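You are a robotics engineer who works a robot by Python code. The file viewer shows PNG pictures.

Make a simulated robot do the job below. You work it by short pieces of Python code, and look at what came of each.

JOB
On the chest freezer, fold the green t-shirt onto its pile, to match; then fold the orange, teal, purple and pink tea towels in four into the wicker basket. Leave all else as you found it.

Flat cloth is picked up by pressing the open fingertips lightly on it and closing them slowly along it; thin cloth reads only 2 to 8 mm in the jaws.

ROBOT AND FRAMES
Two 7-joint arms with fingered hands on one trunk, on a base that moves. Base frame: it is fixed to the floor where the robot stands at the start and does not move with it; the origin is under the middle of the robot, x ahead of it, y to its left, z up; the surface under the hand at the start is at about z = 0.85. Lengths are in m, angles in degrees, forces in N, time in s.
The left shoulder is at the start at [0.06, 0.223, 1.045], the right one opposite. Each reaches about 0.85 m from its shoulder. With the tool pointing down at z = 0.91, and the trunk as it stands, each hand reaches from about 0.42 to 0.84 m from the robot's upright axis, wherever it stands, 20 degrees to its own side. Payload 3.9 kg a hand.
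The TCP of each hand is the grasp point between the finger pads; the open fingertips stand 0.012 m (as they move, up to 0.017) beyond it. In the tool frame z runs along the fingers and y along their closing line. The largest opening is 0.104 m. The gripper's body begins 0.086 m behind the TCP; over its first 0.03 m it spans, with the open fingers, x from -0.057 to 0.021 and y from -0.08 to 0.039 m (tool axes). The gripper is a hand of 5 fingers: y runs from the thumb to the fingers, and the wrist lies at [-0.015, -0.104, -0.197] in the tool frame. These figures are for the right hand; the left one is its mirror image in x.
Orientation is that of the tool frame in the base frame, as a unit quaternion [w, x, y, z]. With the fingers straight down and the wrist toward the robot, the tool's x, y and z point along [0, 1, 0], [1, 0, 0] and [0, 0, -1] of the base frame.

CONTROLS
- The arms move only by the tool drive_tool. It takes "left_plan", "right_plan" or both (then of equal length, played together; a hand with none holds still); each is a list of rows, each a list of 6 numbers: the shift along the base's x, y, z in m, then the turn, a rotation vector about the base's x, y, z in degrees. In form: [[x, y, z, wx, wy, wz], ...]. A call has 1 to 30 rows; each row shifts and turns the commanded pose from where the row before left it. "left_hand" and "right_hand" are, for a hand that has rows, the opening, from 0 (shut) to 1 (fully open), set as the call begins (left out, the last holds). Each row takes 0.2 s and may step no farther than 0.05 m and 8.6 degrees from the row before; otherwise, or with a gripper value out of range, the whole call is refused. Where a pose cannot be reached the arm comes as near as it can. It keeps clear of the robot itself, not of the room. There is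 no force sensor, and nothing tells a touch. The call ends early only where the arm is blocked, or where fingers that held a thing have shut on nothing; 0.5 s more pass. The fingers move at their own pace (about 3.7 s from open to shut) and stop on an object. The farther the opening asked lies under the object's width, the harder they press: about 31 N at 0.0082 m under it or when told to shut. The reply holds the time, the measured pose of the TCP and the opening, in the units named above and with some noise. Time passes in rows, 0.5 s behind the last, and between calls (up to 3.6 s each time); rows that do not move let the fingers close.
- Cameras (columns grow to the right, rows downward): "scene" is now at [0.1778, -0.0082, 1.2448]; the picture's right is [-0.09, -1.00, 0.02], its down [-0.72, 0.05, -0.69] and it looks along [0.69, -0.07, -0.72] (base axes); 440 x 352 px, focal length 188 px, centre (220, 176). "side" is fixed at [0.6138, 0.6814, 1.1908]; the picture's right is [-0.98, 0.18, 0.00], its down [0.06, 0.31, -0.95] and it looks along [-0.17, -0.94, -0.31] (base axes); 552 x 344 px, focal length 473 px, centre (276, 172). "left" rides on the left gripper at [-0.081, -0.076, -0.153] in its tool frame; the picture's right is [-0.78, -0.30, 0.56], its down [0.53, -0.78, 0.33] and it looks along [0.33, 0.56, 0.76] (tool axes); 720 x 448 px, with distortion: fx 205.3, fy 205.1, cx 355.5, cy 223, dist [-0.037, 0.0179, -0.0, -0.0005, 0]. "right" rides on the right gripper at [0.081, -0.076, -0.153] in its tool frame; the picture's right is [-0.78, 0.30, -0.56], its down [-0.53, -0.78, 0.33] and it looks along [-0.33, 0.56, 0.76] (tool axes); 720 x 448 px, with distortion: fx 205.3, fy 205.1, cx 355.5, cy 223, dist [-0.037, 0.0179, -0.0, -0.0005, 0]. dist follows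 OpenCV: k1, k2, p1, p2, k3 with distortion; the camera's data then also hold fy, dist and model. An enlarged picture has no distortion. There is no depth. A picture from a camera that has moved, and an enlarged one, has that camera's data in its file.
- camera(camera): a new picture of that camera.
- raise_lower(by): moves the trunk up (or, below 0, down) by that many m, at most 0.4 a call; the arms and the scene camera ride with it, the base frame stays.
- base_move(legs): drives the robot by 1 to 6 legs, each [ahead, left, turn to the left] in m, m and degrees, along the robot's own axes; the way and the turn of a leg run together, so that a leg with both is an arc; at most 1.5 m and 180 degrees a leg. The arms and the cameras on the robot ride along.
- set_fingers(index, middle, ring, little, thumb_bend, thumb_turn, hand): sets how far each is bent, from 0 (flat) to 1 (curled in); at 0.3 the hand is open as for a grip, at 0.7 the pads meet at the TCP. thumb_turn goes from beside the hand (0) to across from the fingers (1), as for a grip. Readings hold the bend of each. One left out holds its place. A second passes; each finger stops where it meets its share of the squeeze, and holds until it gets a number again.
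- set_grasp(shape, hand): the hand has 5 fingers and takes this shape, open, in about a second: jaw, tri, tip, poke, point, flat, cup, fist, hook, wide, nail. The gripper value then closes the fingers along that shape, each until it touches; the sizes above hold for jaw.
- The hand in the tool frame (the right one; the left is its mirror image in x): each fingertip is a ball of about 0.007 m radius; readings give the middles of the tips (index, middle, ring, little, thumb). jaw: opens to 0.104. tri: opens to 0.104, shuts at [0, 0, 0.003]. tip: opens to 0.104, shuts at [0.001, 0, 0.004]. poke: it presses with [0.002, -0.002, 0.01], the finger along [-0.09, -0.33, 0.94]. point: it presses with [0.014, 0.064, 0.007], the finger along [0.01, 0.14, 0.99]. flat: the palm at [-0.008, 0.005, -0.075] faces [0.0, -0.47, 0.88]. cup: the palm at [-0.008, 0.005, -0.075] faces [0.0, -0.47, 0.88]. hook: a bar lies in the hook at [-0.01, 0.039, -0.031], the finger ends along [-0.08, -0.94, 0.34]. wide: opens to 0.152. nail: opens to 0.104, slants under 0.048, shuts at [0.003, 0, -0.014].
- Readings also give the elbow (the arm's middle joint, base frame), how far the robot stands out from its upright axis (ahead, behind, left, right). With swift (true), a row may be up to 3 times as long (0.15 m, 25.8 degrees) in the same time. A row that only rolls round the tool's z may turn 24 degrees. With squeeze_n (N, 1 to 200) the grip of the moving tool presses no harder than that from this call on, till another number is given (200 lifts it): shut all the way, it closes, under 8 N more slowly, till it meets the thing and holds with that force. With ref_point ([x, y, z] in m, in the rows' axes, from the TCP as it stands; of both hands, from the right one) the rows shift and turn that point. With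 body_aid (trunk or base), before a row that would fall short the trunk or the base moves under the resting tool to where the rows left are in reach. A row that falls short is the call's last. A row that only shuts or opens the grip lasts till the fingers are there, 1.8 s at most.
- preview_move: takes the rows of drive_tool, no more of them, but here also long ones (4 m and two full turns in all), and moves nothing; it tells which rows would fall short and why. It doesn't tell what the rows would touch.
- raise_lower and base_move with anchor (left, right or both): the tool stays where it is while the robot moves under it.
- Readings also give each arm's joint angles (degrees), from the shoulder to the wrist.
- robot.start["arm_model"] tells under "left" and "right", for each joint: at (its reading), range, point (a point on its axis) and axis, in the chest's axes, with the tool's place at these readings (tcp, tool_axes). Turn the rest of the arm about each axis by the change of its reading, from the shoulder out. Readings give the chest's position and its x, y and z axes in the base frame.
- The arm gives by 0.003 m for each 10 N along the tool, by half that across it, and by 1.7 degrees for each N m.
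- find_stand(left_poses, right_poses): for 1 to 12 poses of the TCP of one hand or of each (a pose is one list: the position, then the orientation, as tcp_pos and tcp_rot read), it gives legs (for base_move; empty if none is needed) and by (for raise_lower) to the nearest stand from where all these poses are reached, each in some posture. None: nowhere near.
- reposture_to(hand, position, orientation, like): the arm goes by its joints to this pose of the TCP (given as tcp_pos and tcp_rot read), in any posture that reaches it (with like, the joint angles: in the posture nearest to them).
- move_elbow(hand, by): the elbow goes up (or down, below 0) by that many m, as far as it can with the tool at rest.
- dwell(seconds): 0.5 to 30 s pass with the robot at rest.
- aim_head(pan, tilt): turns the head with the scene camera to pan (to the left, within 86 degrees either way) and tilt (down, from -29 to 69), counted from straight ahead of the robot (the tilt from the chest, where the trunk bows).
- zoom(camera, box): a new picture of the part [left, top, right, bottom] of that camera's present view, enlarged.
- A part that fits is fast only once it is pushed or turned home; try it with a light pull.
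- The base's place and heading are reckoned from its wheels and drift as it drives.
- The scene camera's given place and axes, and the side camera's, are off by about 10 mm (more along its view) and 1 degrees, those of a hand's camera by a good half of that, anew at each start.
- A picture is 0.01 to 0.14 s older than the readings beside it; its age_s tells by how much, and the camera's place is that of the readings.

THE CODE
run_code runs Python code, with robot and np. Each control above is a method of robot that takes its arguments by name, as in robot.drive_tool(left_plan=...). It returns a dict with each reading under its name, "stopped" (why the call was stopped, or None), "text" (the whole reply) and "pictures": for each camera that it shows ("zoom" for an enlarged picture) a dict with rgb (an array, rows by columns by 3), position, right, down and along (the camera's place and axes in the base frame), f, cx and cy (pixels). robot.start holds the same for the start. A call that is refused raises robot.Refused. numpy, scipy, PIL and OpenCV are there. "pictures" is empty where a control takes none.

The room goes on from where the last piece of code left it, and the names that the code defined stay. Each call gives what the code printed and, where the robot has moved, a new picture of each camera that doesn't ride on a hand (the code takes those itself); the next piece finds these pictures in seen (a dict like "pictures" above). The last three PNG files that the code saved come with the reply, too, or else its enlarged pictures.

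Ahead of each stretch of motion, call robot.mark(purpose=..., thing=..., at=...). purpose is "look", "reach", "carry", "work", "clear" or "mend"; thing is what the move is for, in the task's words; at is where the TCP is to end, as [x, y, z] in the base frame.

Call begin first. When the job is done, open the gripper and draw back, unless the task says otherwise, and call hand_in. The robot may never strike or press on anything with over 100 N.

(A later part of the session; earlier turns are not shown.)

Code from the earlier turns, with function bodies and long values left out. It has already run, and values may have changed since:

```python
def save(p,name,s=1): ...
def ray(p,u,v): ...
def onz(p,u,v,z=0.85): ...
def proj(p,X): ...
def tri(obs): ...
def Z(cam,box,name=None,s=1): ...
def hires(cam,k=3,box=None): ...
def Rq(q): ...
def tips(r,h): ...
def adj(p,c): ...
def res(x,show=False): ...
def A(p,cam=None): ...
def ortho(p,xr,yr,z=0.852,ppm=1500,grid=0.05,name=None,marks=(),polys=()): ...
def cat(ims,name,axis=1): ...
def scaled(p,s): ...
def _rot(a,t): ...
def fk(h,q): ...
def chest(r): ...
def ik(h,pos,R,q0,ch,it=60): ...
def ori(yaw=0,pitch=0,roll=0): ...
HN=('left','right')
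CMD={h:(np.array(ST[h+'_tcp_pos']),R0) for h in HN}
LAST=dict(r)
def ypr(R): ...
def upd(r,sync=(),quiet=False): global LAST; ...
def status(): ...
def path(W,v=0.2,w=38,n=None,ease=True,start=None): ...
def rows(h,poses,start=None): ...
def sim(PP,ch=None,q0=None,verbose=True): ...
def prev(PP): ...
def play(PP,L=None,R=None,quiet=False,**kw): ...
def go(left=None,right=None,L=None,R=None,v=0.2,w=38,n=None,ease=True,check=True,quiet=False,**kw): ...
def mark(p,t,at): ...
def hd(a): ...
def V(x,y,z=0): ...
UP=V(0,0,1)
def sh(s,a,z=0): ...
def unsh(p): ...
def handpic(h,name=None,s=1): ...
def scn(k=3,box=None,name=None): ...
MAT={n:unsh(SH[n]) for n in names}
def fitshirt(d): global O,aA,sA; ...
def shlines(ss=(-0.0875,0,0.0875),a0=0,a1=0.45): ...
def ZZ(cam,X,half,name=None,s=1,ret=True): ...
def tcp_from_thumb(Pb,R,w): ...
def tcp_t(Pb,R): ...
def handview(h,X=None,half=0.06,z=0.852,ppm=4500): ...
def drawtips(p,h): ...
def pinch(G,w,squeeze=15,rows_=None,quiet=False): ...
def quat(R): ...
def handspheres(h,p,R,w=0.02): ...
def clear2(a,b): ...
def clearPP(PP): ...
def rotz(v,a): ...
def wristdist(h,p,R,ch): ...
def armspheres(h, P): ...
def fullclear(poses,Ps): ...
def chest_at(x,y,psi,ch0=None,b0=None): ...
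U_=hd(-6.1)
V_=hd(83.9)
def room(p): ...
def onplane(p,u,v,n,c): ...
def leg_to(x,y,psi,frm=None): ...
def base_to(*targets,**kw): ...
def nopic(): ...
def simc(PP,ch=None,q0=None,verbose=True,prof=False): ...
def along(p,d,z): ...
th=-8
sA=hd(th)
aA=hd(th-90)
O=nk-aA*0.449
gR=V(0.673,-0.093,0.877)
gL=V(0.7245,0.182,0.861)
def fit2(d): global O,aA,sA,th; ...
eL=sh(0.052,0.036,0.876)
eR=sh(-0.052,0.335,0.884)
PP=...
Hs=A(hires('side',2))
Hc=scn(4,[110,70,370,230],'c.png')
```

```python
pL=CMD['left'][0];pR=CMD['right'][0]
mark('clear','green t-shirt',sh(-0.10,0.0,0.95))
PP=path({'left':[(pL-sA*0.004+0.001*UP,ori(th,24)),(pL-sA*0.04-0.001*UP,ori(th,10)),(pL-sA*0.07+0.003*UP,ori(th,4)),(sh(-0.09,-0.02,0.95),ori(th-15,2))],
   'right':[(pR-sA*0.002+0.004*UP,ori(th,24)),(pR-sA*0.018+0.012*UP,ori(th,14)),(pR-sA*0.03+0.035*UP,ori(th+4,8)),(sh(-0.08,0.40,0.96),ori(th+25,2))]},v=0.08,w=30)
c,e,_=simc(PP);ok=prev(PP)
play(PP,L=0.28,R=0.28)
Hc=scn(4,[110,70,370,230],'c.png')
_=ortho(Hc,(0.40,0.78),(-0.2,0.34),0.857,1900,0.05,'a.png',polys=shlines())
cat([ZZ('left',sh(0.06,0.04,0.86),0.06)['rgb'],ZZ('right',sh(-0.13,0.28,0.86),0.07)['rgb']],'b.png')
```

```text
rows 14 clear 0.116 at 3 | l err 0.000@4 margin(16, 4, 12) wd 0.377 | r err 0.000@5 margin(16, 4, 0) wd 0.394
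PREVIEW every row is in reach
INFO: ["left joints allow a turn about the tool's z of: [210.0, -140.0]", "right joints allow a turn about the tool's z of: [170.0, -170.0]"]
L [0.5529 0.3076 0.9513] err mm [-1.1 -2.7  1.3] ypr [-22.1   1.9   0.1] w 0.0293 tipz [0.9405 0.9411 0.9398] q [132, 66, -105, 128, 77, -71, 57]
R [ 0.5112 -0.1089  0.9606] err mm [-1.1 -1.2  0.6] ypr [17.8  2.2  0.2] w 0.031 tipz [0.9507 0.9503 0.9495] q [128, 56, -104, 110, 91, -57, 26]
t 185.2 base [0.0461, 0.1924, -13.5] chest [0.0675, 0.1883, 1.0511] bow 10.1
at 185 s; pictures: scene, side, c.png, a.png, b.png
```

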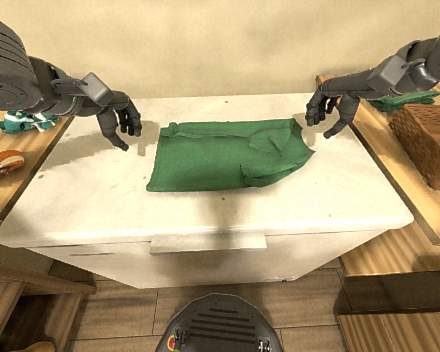

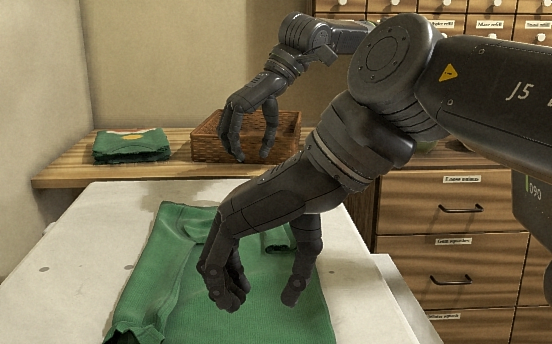

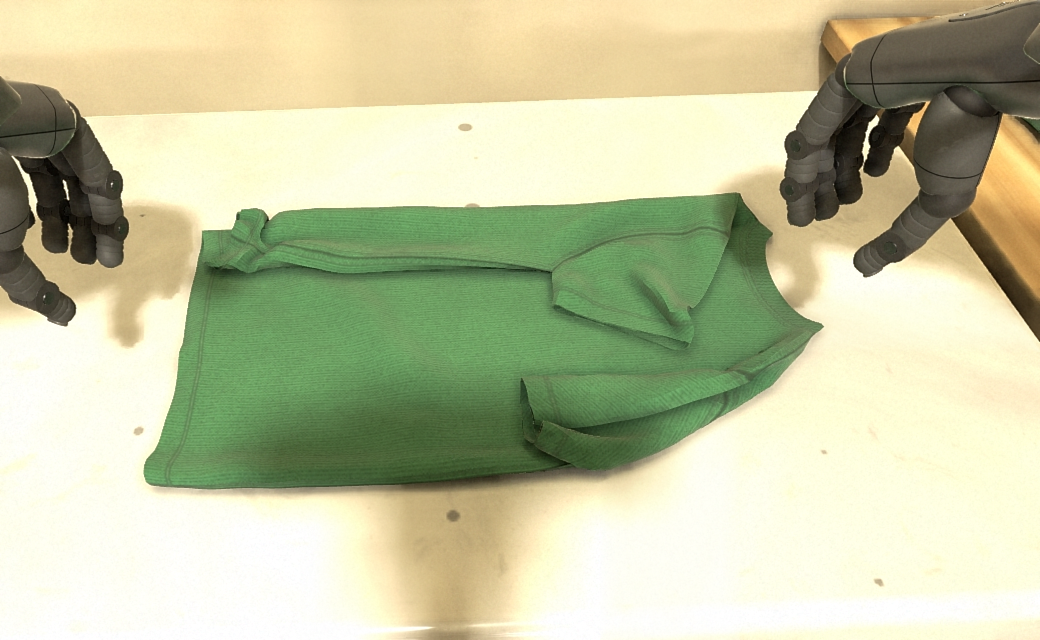

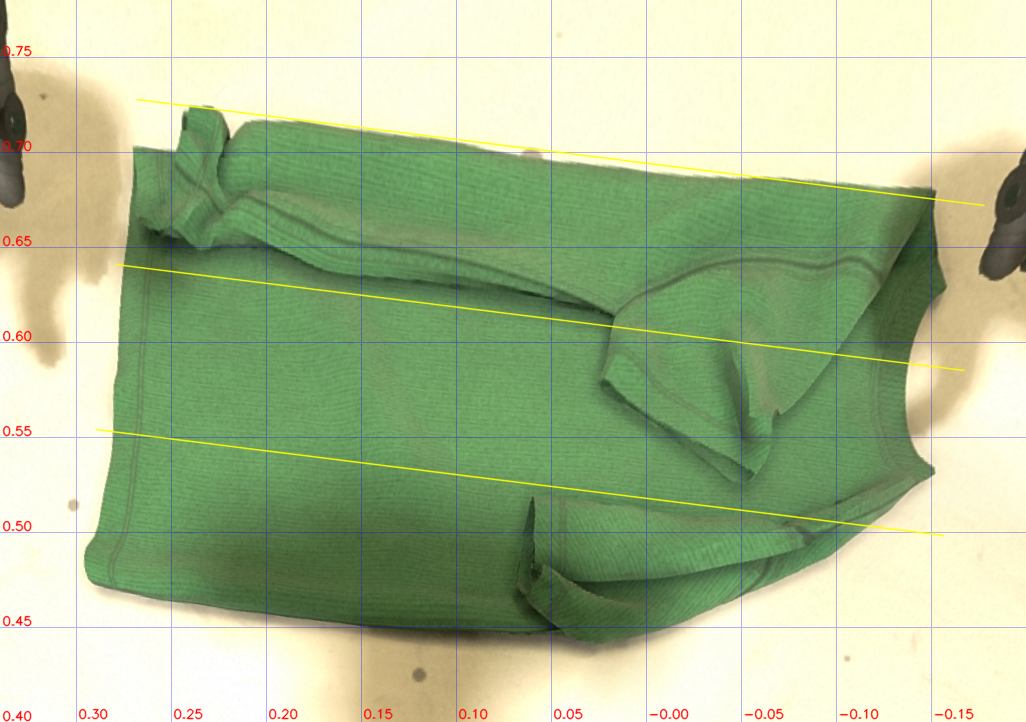

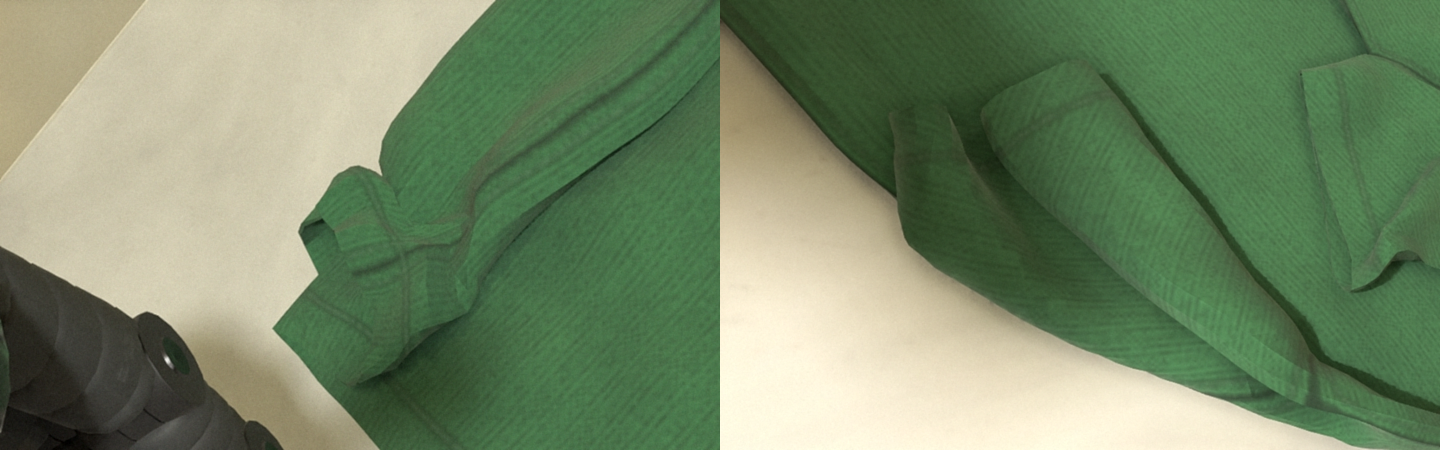

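```python
p1=ZZ('scene',V(0.485,0.03,0.865),0.05);p2=ZZ('right',V(0.485,0.03,0.865),0.05)
cN=onz(Hc,147,485,.854)*[1,1,0];print(cN)
w=0.03;hs=w/2+0.0075
gL=cN+aA*0.022+sA*0.001+hd(-15)*hs;gR=V(0.487,0.042,0)
mark('reach','green t-shirt',gR+0.875*UP)
PP=path({'left':[(gL+V(0.01,0.005,0.915),ori(-17,2)),(gL+0.882*UP,ori(-15,2))],'right':[(gR+V(0,-0.03,0.94),ori(15,4)),(gR+0.905*UP,ori(8,6))]})
c,e,_=simc(PP);ok=prev(PP)
if ok and c>0.015:
    play(PP)
    cat([handview('left',z=0.854),handview('right',z=0.87)],'a.png')
    X=V(0.485,0.05,0.865);p1=ZZ('left',X,0.04);p2=ZZ('right',X,0.04);cat([p1['rgb'],p2['rgb']],'b.png');p3=ZZ('side',X,0.04,'c.png',1.5)
```

```text
[0.475 0.294 0.   ]
rows 6 clear 0.053 at 5 | l err 0.000@4 margin(3, 4, 5) wd 0.309 | r err 0.000@5 margin(18, 4, 5) wd 0.382
PREVIEW every row is in reach
INFO: ["left joints allow a turn about the tool's z of: [250.0, -90.0]", "right joints allow a turn about the tool's z of: [110.0, -220.0]"]
L [0.4939 0.2637 0.8831] err mm [-1.1 -2.5  1.1] ypr [-14.8   2.3   0.2] w 0.0293 tipz [0.8725 0.8731 0.8714] q [125, 56, -110, 141, 60, -77, 89]
R [0.4857 0.0418 0.9057] err mm [-1.3 -0.2  0.7] ypr [7.9 6.3 0.1] w 0.031 tipz [0.8973 0.8969 0.893 ] q [124, 36, -106, 127, 61, -64, 81]
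t 187.0 base [0.0461, 0.1924, -13.5] chest [0.0669, 0.1887, 1.0527] bow 10.0
at 187 s; pictures: scene, side, a.png, b.png, c.png
```

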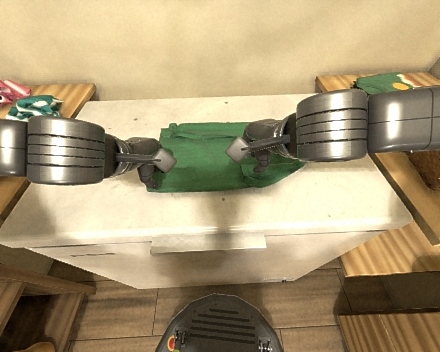

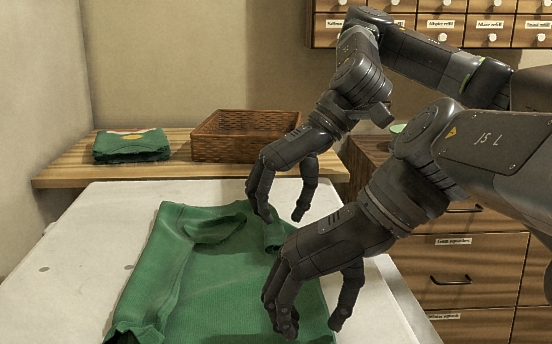

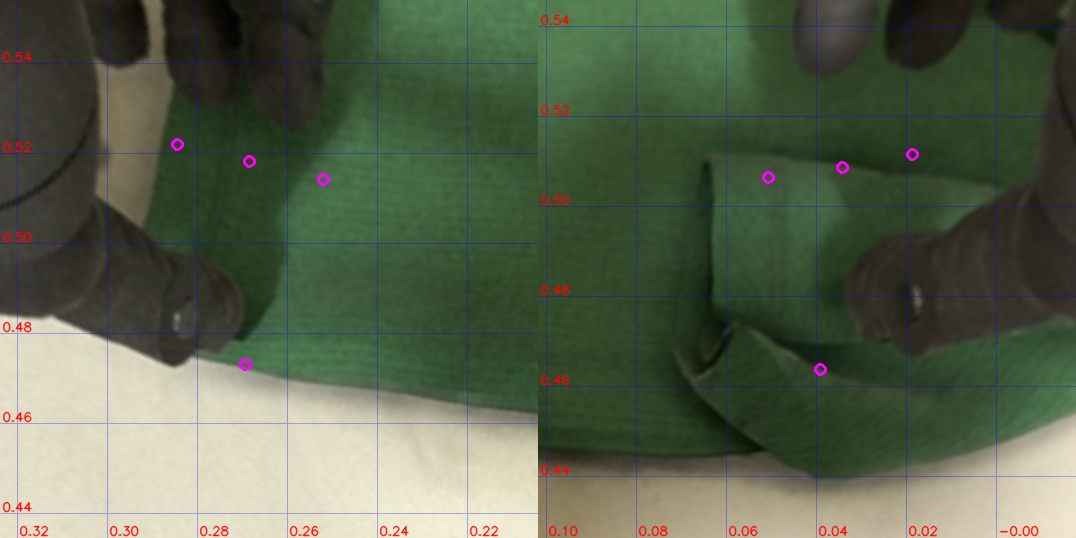

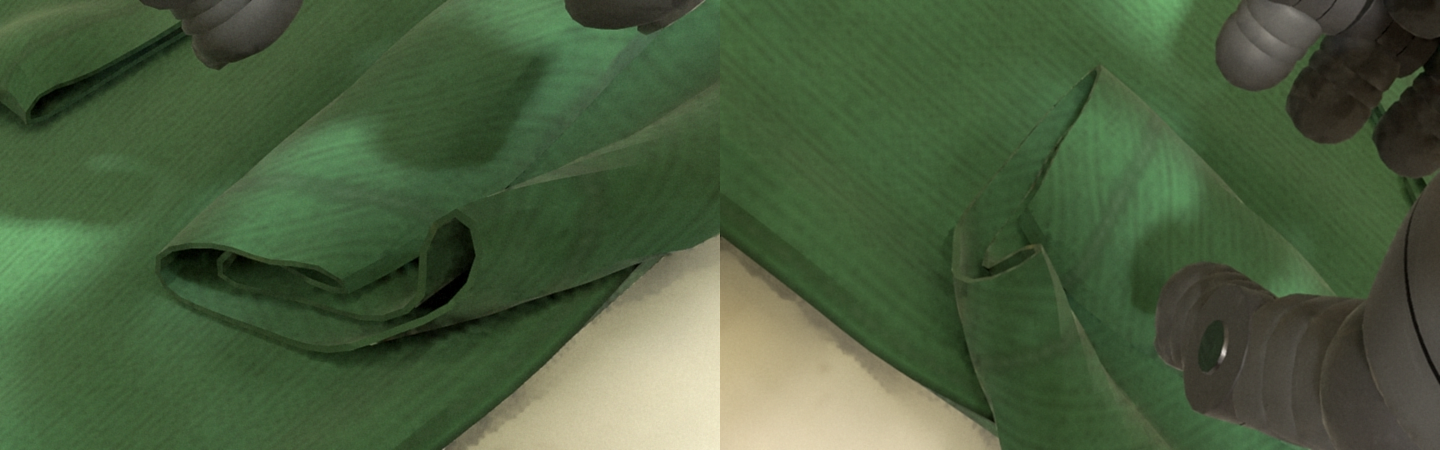

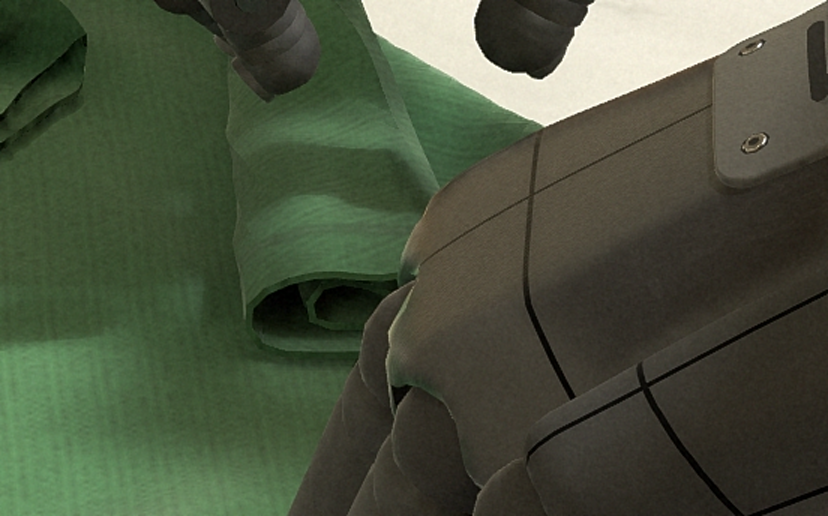

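```python
gL=V(0.4945,0.269,0.8605);gR=V(0.502,0.046,0.8685)
go(left=[(gL,None)],right=[(gR,ori(4,2))],R=0.25,n=4,check=False)
pinch({'left':hd(-15)*0.017,'right':V(0,0,0)},0.03,squeeze=22)
for h in HN: print(np.array(LAST[h+'_fingertips'])[[0,1,4]])
print(unsh(CMD['left'][0]),unsh(CMD['right'][0]))
mark('work','green t-shirt',sh(-0.10,0.315,1.01))
PP=path({'left':[(sh(-0.124,0.027,0.88),ori(-15,1)),(sh(-0.115,0.026,0.91),ori(-12,0)),(sh(-0.10,0.026,0.93),ori(-10,-3))],
         'right':[(sh(-0.12,0.262,0.915),ori(2,1)),(sh(-0.125,0.295,0.97),ori(0,0)),(sh(-0.105,0.315,1.015),ori(-4,-3))]},v=0.09)
c,e,_=simc(PP);ok=prev(PP)
play(PP)
Hs=A(hires('side',2));save(Hs,'b.png');Hc=scn(4,[110,50,370,250],'c.png')
cat([handpic('left')['rgb'],handpic('right')['rgb']],'a.png')
```

```text
INFO: ["left joints allow a turn about the tool's z of: [250.0, -110.0]", "right joints allow a turn about the tool's z of: [110.0, -220.0]"]
L [0.4932 0.2666 0.8636] err mm [-1.3 -2.4  3.1] ypr [-15.    2.2   0. ] w 0.0299 tipz [0.853  0.8535 0.852 ] q [122, 56, -111, 142, 56, -76, 90]
R [0.5009 0.0451 0.869 ] err mm [-1.1 -0.9  0.5] ypr [3.6 2.  0. ] w 0.0249 tipz [0.8588 0.8582 0.8585] q [121, 31, -109, 121, 61, -64, 84]
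t 188.2 base [0.0461, 0.1924, -13.5] chest [0.0668, 0.1887, 1.0518] bow 10.1
INFO: ["left joints allow a turn about the tool's z of: [240.0, -90.0]", "right joints allow a turn about the tool's z of: [110.0, -220.0]"]
L [0.5098 0.262  0.8642] err mm [-1.1 -2.6  3.7] ypr [-15.    2.3  -0. ] w 0.0 tipz [0.8522 0.8523 0.8529] q [121, 56, -111, 138, 56, -75, 88]
R [0.5007 0.0449 0.8693] err mm [-1.3 -1.1  0.8] ypr [3.6 2.  0. ] w 0.0 tipz [0.8572 0.8576 0.858 ] q [121, 31, -109, 121, 61, -64, 84]
t 190.5 base [0.0461, 0.1924, -13.5] chest [0.0668, 0.1886, 1.0517] bow 10.1
[[-0.0088  0.0051  0.0052]
 [ 0.0107  0.0032  0.005 ]
 [-0.001  -0.0078  0.004 ]]
[[ 0.0058  0.0054  0.0053]
 [-0.0101  0.0021  0.0048]
 [ 0.     -0.0087  0.004 ]]
[-0.1271  0.0306] [-0.1091  0.2487]
rows 11 clear 0.04 at 0 | l err 0.000@10 margin(7, 4, 0) wd 0.320 | r err 0.000@7 margin(22, 4, 2) wd 0.393
PREVIEW every row is in reach
INFO: ["left joints allow a turn about the tool's z of: [220.0, -130.0]", "right joints allow a turn about the tool's z of: [140.0, -150.0]"]
L [0.5369 0.2637 0.9312] err mm [-1.5 -2.2  1.2] ypr [-10.   -2.8  -0.1] w 0.0 tipz [0.9192 0.919  0.9205] q [130, 53, -106, 127, 76, -79, 79]
R [ 0.4967 -0.0211  1.0157] err mm [-1.2 -0.8  0.7] ypr [-4.  -2.7  0.2] w 0.0 tipz [1.0036 1.0038 1.0051] q [136, 39, -100, 111, 90, -75, 64]
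t 193.4 base [0.0461, 0.1924, -13.5] chest [0.0676, 0.1885, 1.0513] bow 10.1
at 194 s; pictures: scene, side, b.png, c.png, a.png
```

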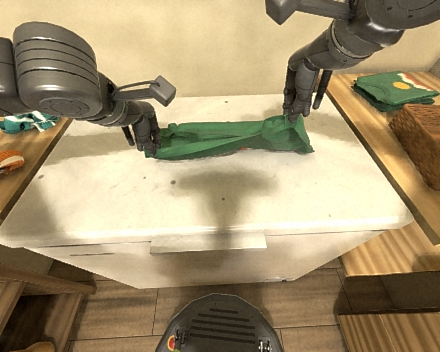

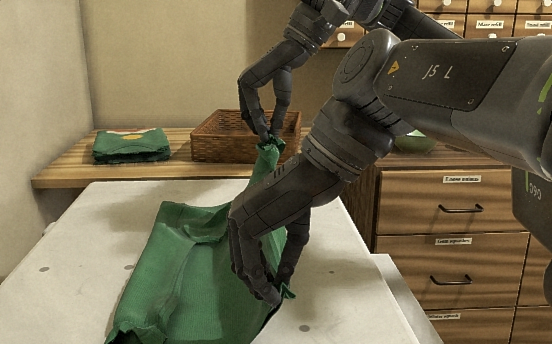

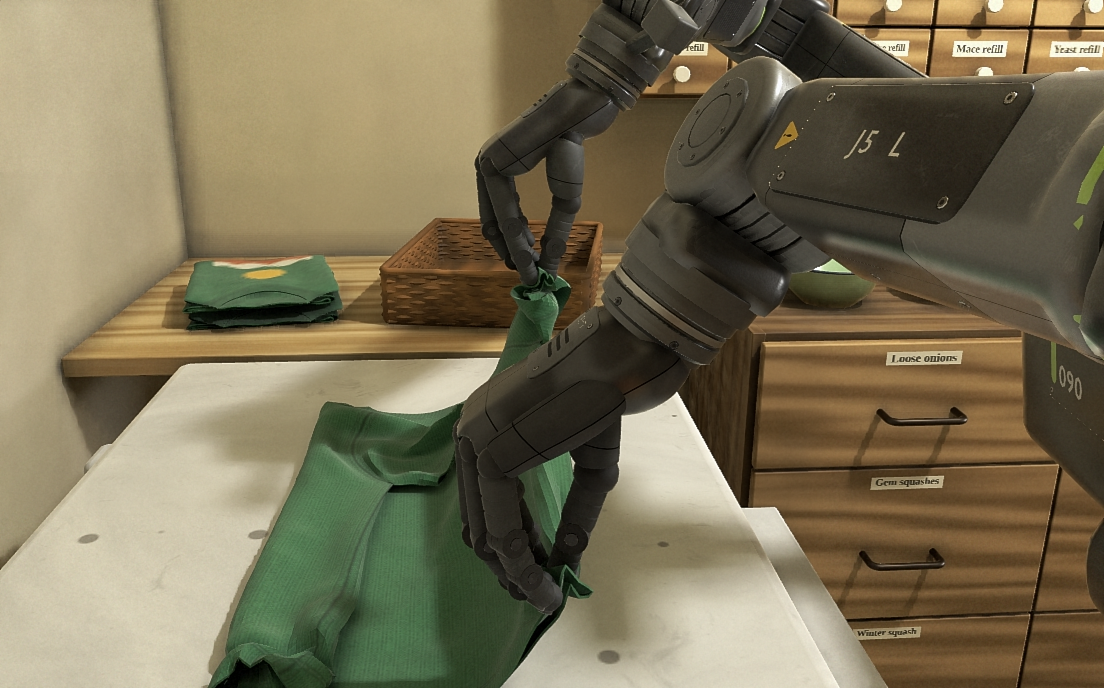

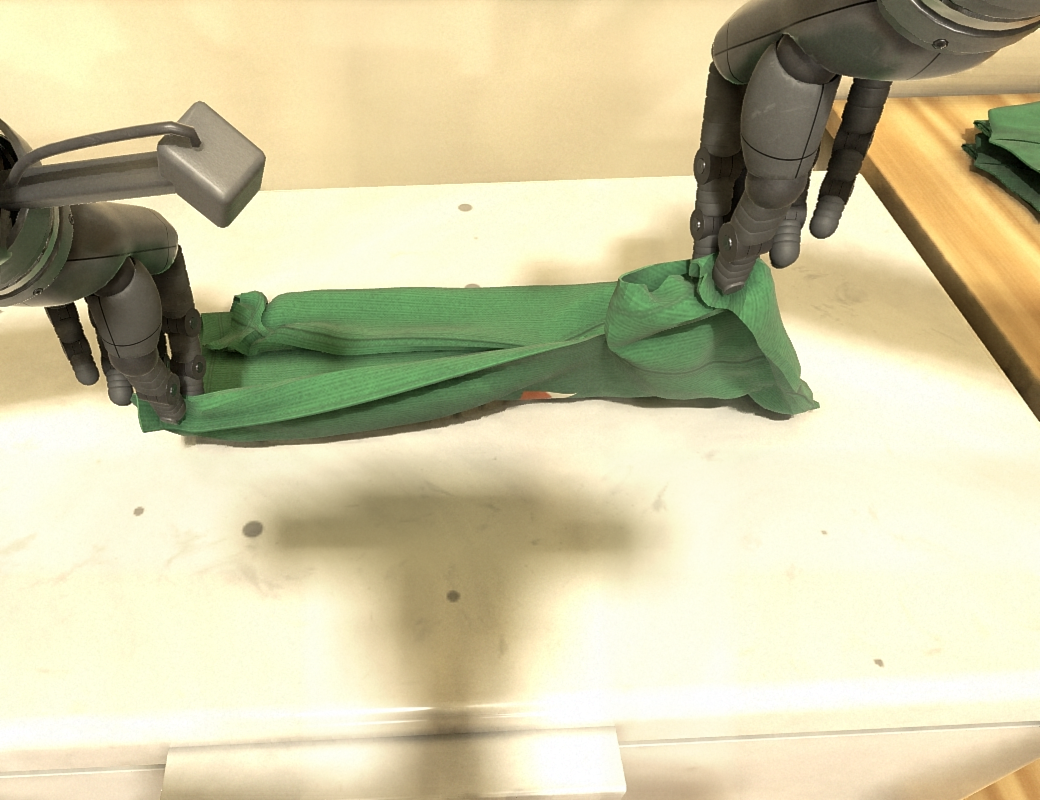

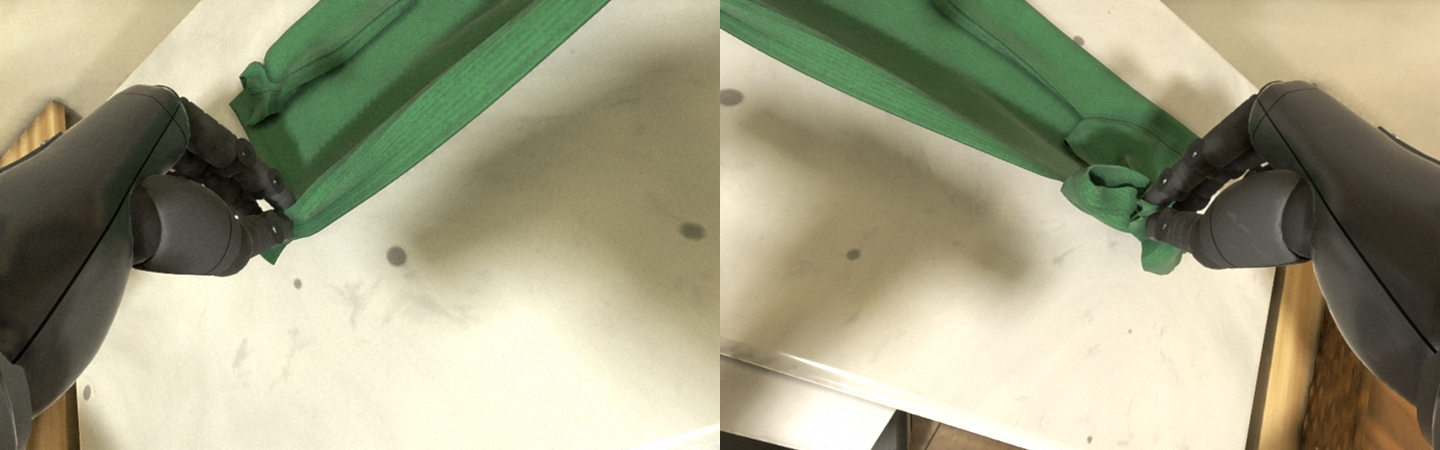

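```python
for uv in [(290,292),(500,287)]: print('far',unsh(onz(Hc,*uv,0.859)))
eL=sh(-0.042,0.026,0.875);eR=sh(0.025,0.318,0.886)
mark('work','green t-shirt',eR)
PP=path({'left':[(sh(-0.072,0.026,0.92),ori(-7,-8)),(sh(-0.052,0.026,0.897),ori(-4,-13)),(eL,ori(-2,-16))],
         'right':[(sh(-0.06,0.317,0.99),ori(-6,-8)),(sh(-0.01,0.318,0.94),ori(-8,-13)),(eR,ori(-10,-16))]},v=0.09)
c,e,_=simc(PP);ok=prev(PP)
play(PP)
Hc=scn(4,[110,70,370,230],'c.png')
_=ortho(Hc,(0.42,0.78),(-0.2,0.34),0.857,1900,0.05,'a.png',polys=shlines((-0.092,0,0.083)))
cat([handpic('left')['rgb'],handpic('right')['rgb']],'b.png')
```

```text
far [0.0801 0.0679]
far [0.0795 0.2319]
rows 12 clear 0.09 at 8 | l err 0.000@4 margin(19, 4, 0) wd 0.414 | r err 0.000@6 margin(35, 6, 2) wd 0.531
PREVIEW every row is in reach
INFO: ["left joints allow a turn about the tool's z of: [150.0, -120.0]", "right joints allow a turn about the tool's z of: [80.0, -80.0]"]
L [0.5947 0.2567 0.8762] err mm [-1.3 -2.   1.2] ypr [ -1.9 -16.   -0. ] w 0.0 tipz [0.8632 0.8635 0.8679] q [122, 45, -109, 106, 83, -76, 74]
R [ 0.6256 -0.0407  0.8866] err mm [-1.  -1.4  0.6] ypr [-10.3 -15.7   0.1] w 0.0 tipz [0.8738 0.8744 0.8781] q [117, 21, -107, 74, 92, -70, 50]
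t 196.7 base [0.0461, 0.1924, -13.5] chest [0.0686, 0.1884, 1.0514] bow 10.2
at 197 s; pictures: scene, side, c.png, a.png, b.png
```

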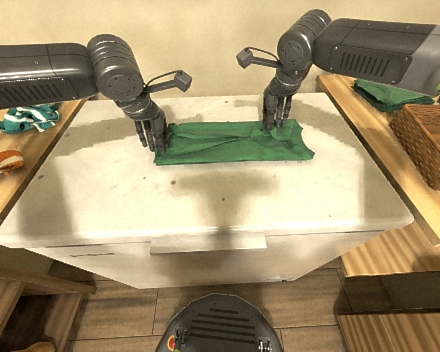

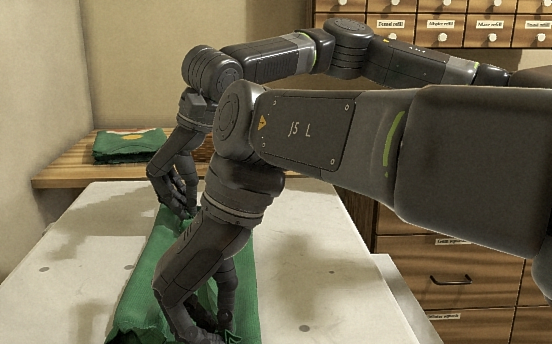

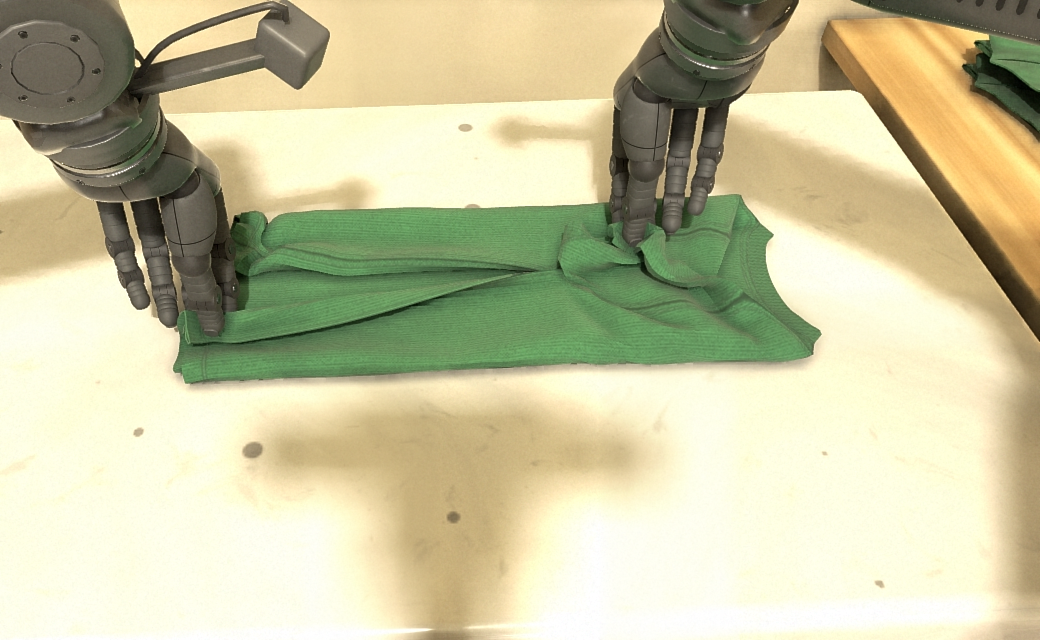

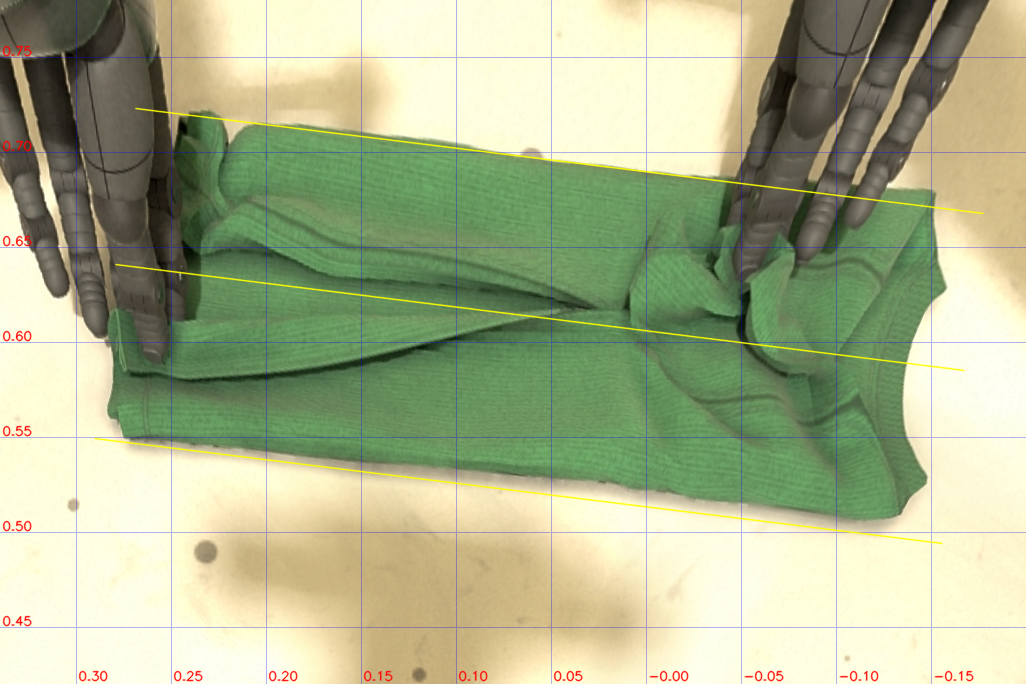

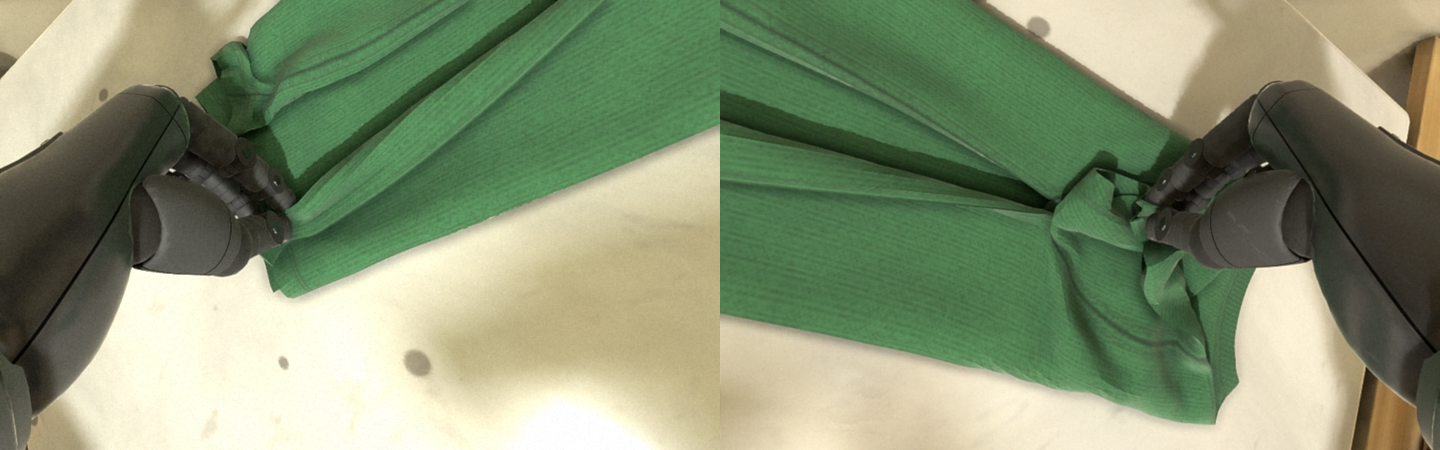

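```python
pL=CMD['left'][0];pR=CMD['right'][0]
mark('clear','green t-shirt',sh(-0.05,0.44,0.96))
PP=path({'left':[(pL+sA*0.012-0.001*UP,ori(-3,-12)),(pL+sA*0.036-0.001*UP,ori(-5,-6)),(pL+sA*0.055+0.02*UP,ori(-8,-2)),(sh(0.04,0.10,0.97),ori(-30,2))],
   'right':[(pR+sA*0.012-0.001*UP,ori(-10,-12)),(pR+sA*0.042-0.002*UP,ori(-8,-6)),(pR+sA*0.065+0.02*UP,ori(-4,-2)),(sh(-0.02,0.46,0.97),ori(35,2))]},v=0.09,w=32)
c,e,_=simc(PP);ok=prev(PP)
play(PP,L=0.25,R=0.25)
Hc=scn(4,[110,70,370,230],'c.png')
_=ortho(Hc,(0.46,0.76),(-0.2,0.34),0.857,1900,0.05,'a.png',polys=shlines((-0.088,0,0.083)))
cat([ZZ('left',sh(0,0.35,0.87),0.09)['rgb'],ZZ('right',sh(0,0.35,0.86),0.1)['rgb']],'b.png')
```

```text
rows 16 clear 0.092 at 0 | l err 0.000@11 margin(37, 6, 0) wd 0.463 | r err 0.000@8 margin(41, 6, 15) wd 0.546
PREVIEW every row is in reach
INFO: ["left joints allow a turn about the tool's z of: [110.0, -130.0]", "right joints allow a turn about the tool's z of: [180.0, -80.0]"]
L [0.6669 0.1737 0.9711] err mm [-1.3 -1.5  1.1] ypr [-29.8   2.1   0.1] w 0.0278 tipz [0.9607 0.9603 0.9603] q [123, 38, -102, 94, 82, -62, 44]
R [ 0.5632 -0.1769  0.9707] err mm [-1.2 -2.2  0.7] ypr [34.9  2.2  0.1] w 0.0273 tipz [0.9608 0.9607 0.9598] q [114, 53, -90, 85, 109, -64, -18]
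t 201.1 base [0.0461, 0.1924, -13.5] chest [0.0676, 0.1875, 1.0527] bow 10.1
at 201 s; pictures: scene, side, c.png, a.png, b.png
```

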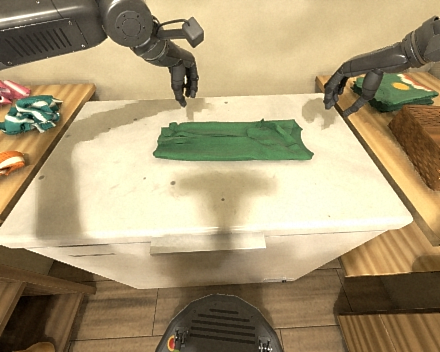

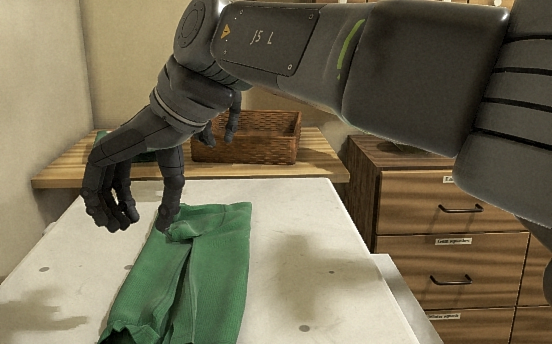

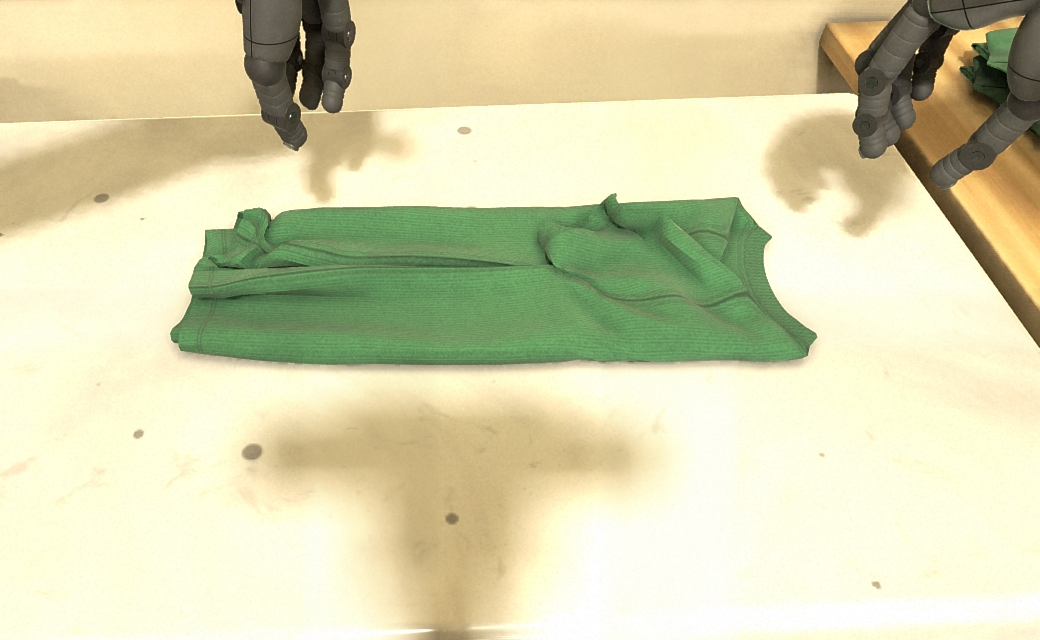

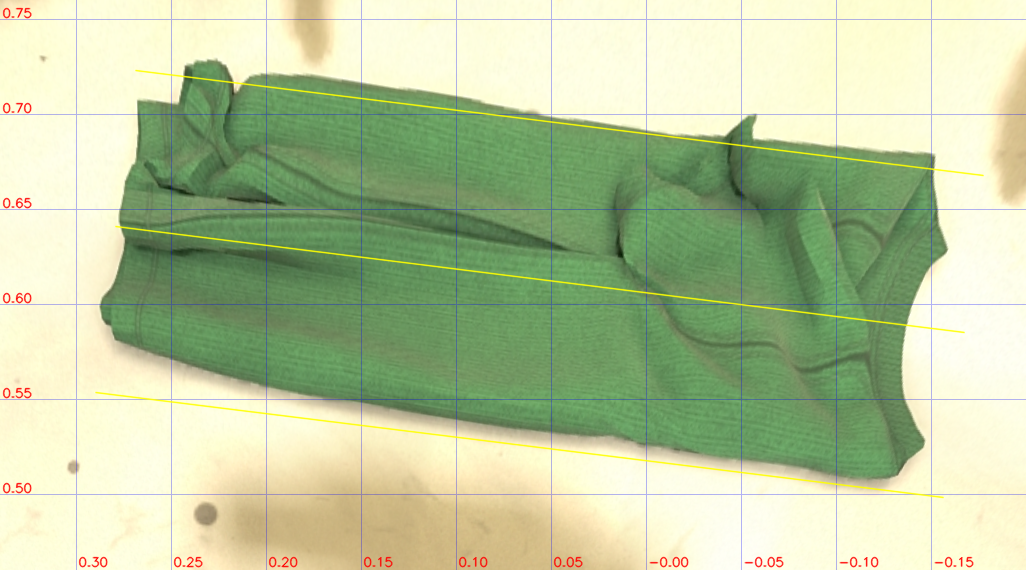

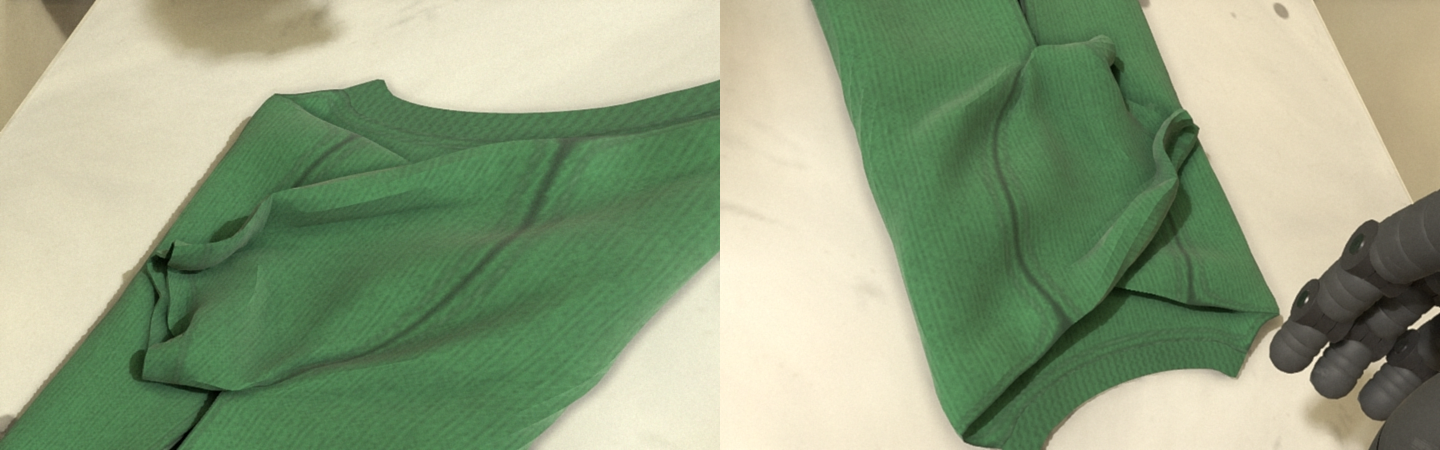

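```python
Hs=A(hires('side',2))
print('shelf back',room(onz(Hs,636,254,.85)),room(onz(Hs,189,258,.85)))
b=onplane(Hs,608,92,V_,-0.73);print('cab back',room(b),'front',room(onplane(Hs,623,97,U_,room(b)[0])),room(onz(Hs,623,97,b[2])))
d=onplane(Hs,697,270,V_,-0.73);print('dresser back',room(d),'front',room(onz(Hs,757,337,d[2])))
save(Hs,'a.png')
ch=chest_at(0.055,-0.06,-6)
for p,a in [(V(0.59,-0.05,0.865),(-80,2,0)),(V(0.59,-0.05,0.865),(-70,2,0)),(V(0.72,-0.3,0.93),(-70,5,-5)),(V(0.755,-0.45,0.95),(-60,10,-10)),(V(0.775,-0.63,0.91),(-55,15,-15)),(V(0.775,-0.63,0.91),(-65,10,-25)),(V(0.775,-0.63,0.91),(-75,5,-32))]:
    q,e,an,P=ik('right',p,ori(*a),[110,20,-100,80,70,-80,120],ch);print(p,a,q.round(),round(e,3),round(wristdist('right',p,ori(*a),ch),3),P[3].round(2),P[5].round(2))
```

```text
shelf back [ 0.2905 -0.7243  0.85  ] [ 0.9817 -0.7228  0.85  ]
cab back [ 0.3417 -0.73    1.0986] front [ 0.3417 -0.5799  1.1012] [ 0.3355 -0.6203  1.0986]
dresser back [ 0.1891 -0.73    0.8215] front [ 0.1919 -0.38    0.8215]
[ 0.59  -0.05   0.865] (-80, 2, 0) [ 116.  -20. -116.   54.   97. -106.  140.] 0.0 0.58 [ 0.39 -0.19  1.12] [0.56 0.06 1.06]
[ 0.59  -0.05   0.865] (-70, 2, 0) [ 118.  -17. -114.   62.   93. -102.  135.] 0.0 0.561 [ 0.4  -0.21  1.13] [0.54 0.05 1.06]
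[ 0.72 -0.3   0.93] (-70, 5, -5) [ 115.    2. -114.   41.   76.  -98.   96.] 0.0 0.604 [ 0.41 -0.32  1.12] [ 0.68 -0.19  1.12]
[ 0.755 -0.45   0.95 ] (-60, 10, -10) [109.  11. -98.  29.  52. -88.  68.] 0.0 0.62 [ 0.4  -0.36  1.1 ] [ 0.7  -0.32  1.13]
[ 0.775 -0.63   0.91 ] (-55, 15, -15) [102.  10. -87.  15.  40. -59.  45.] 0.131 0.659 [ 0.41 -0.36  1.06] [ 0.71 -0.38  1.07]
[ 0.775 -0.63   0.91 ] (-65, 10, -25) [101.  -2. -96.  15.  47. -69.  40.] 0.247 0.718 [ 0.42 -0.3   1.05] [ 0.72 -0.26  1.05]
[ 0.775 -0.63   0.91 ] (-75, 5, -32) [  99.   -9. -100.   15.   50.  -76.   34.] 0.326 0.771 [ 0.42 -0.25  1.04] [ 0.71 -0.18  1.02]
at 201 s; pictures: a.png
```

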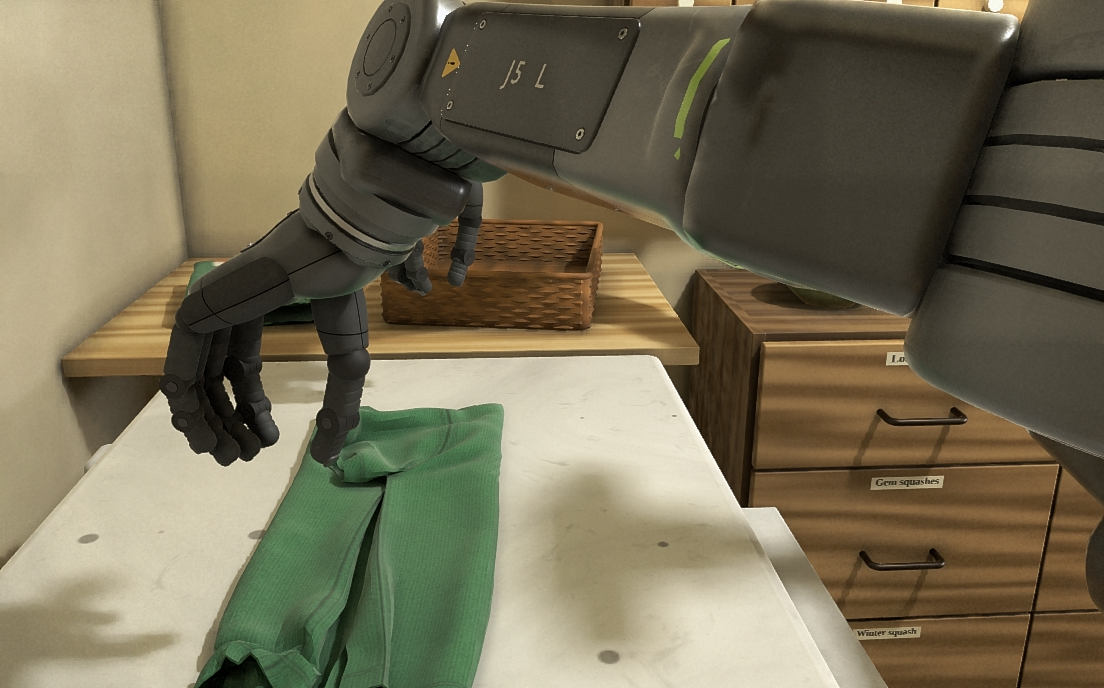

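```python
p=A(robot.camera(camera='scene')['pictures']['scene'],'scene')
save(p['rgb'],'s.png') if False else None
im=scn(3,None,'scene.png') if False else None
print(status(LAST) if False else '')
nopic()
```

```text
at 201 s; pictures: z.png
```

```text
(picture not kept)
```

```python
p=scn(3,None,'scene.png')
ps=A(hires('side',2,None),'side');save(ps,'side.png')
ortho(p,(0.3,0.95),(-0.75,0.45),0.855,900,0.05,'o.png')
status()
```

```text
L [0.6669 0.1737 0.9711] err mm [-1.3 -1.5  1.1] ypr [-29.8   2.1   0.1] w 0.0278 tipz [0.9607 0.9603 0.9603] q [123, 38, -102, 94, 82, -62, 44]
R [ 0.5632 -0.1769  0.9707] err mm [-1.2 -2.2  0.7] ypr [34.9  2.2  0.1] w 0.0273 tipz [0.9608 0.9607 0.9598] q [114, 53, -90, 85, 109, -64, -18]
t 201.1 base [0.0461, 0.1924, -13.5] chest [0.0676, 0.1875, 1.0527] bow 10.1
at 201 s; pictures: scene.png, side.png, o.png
```

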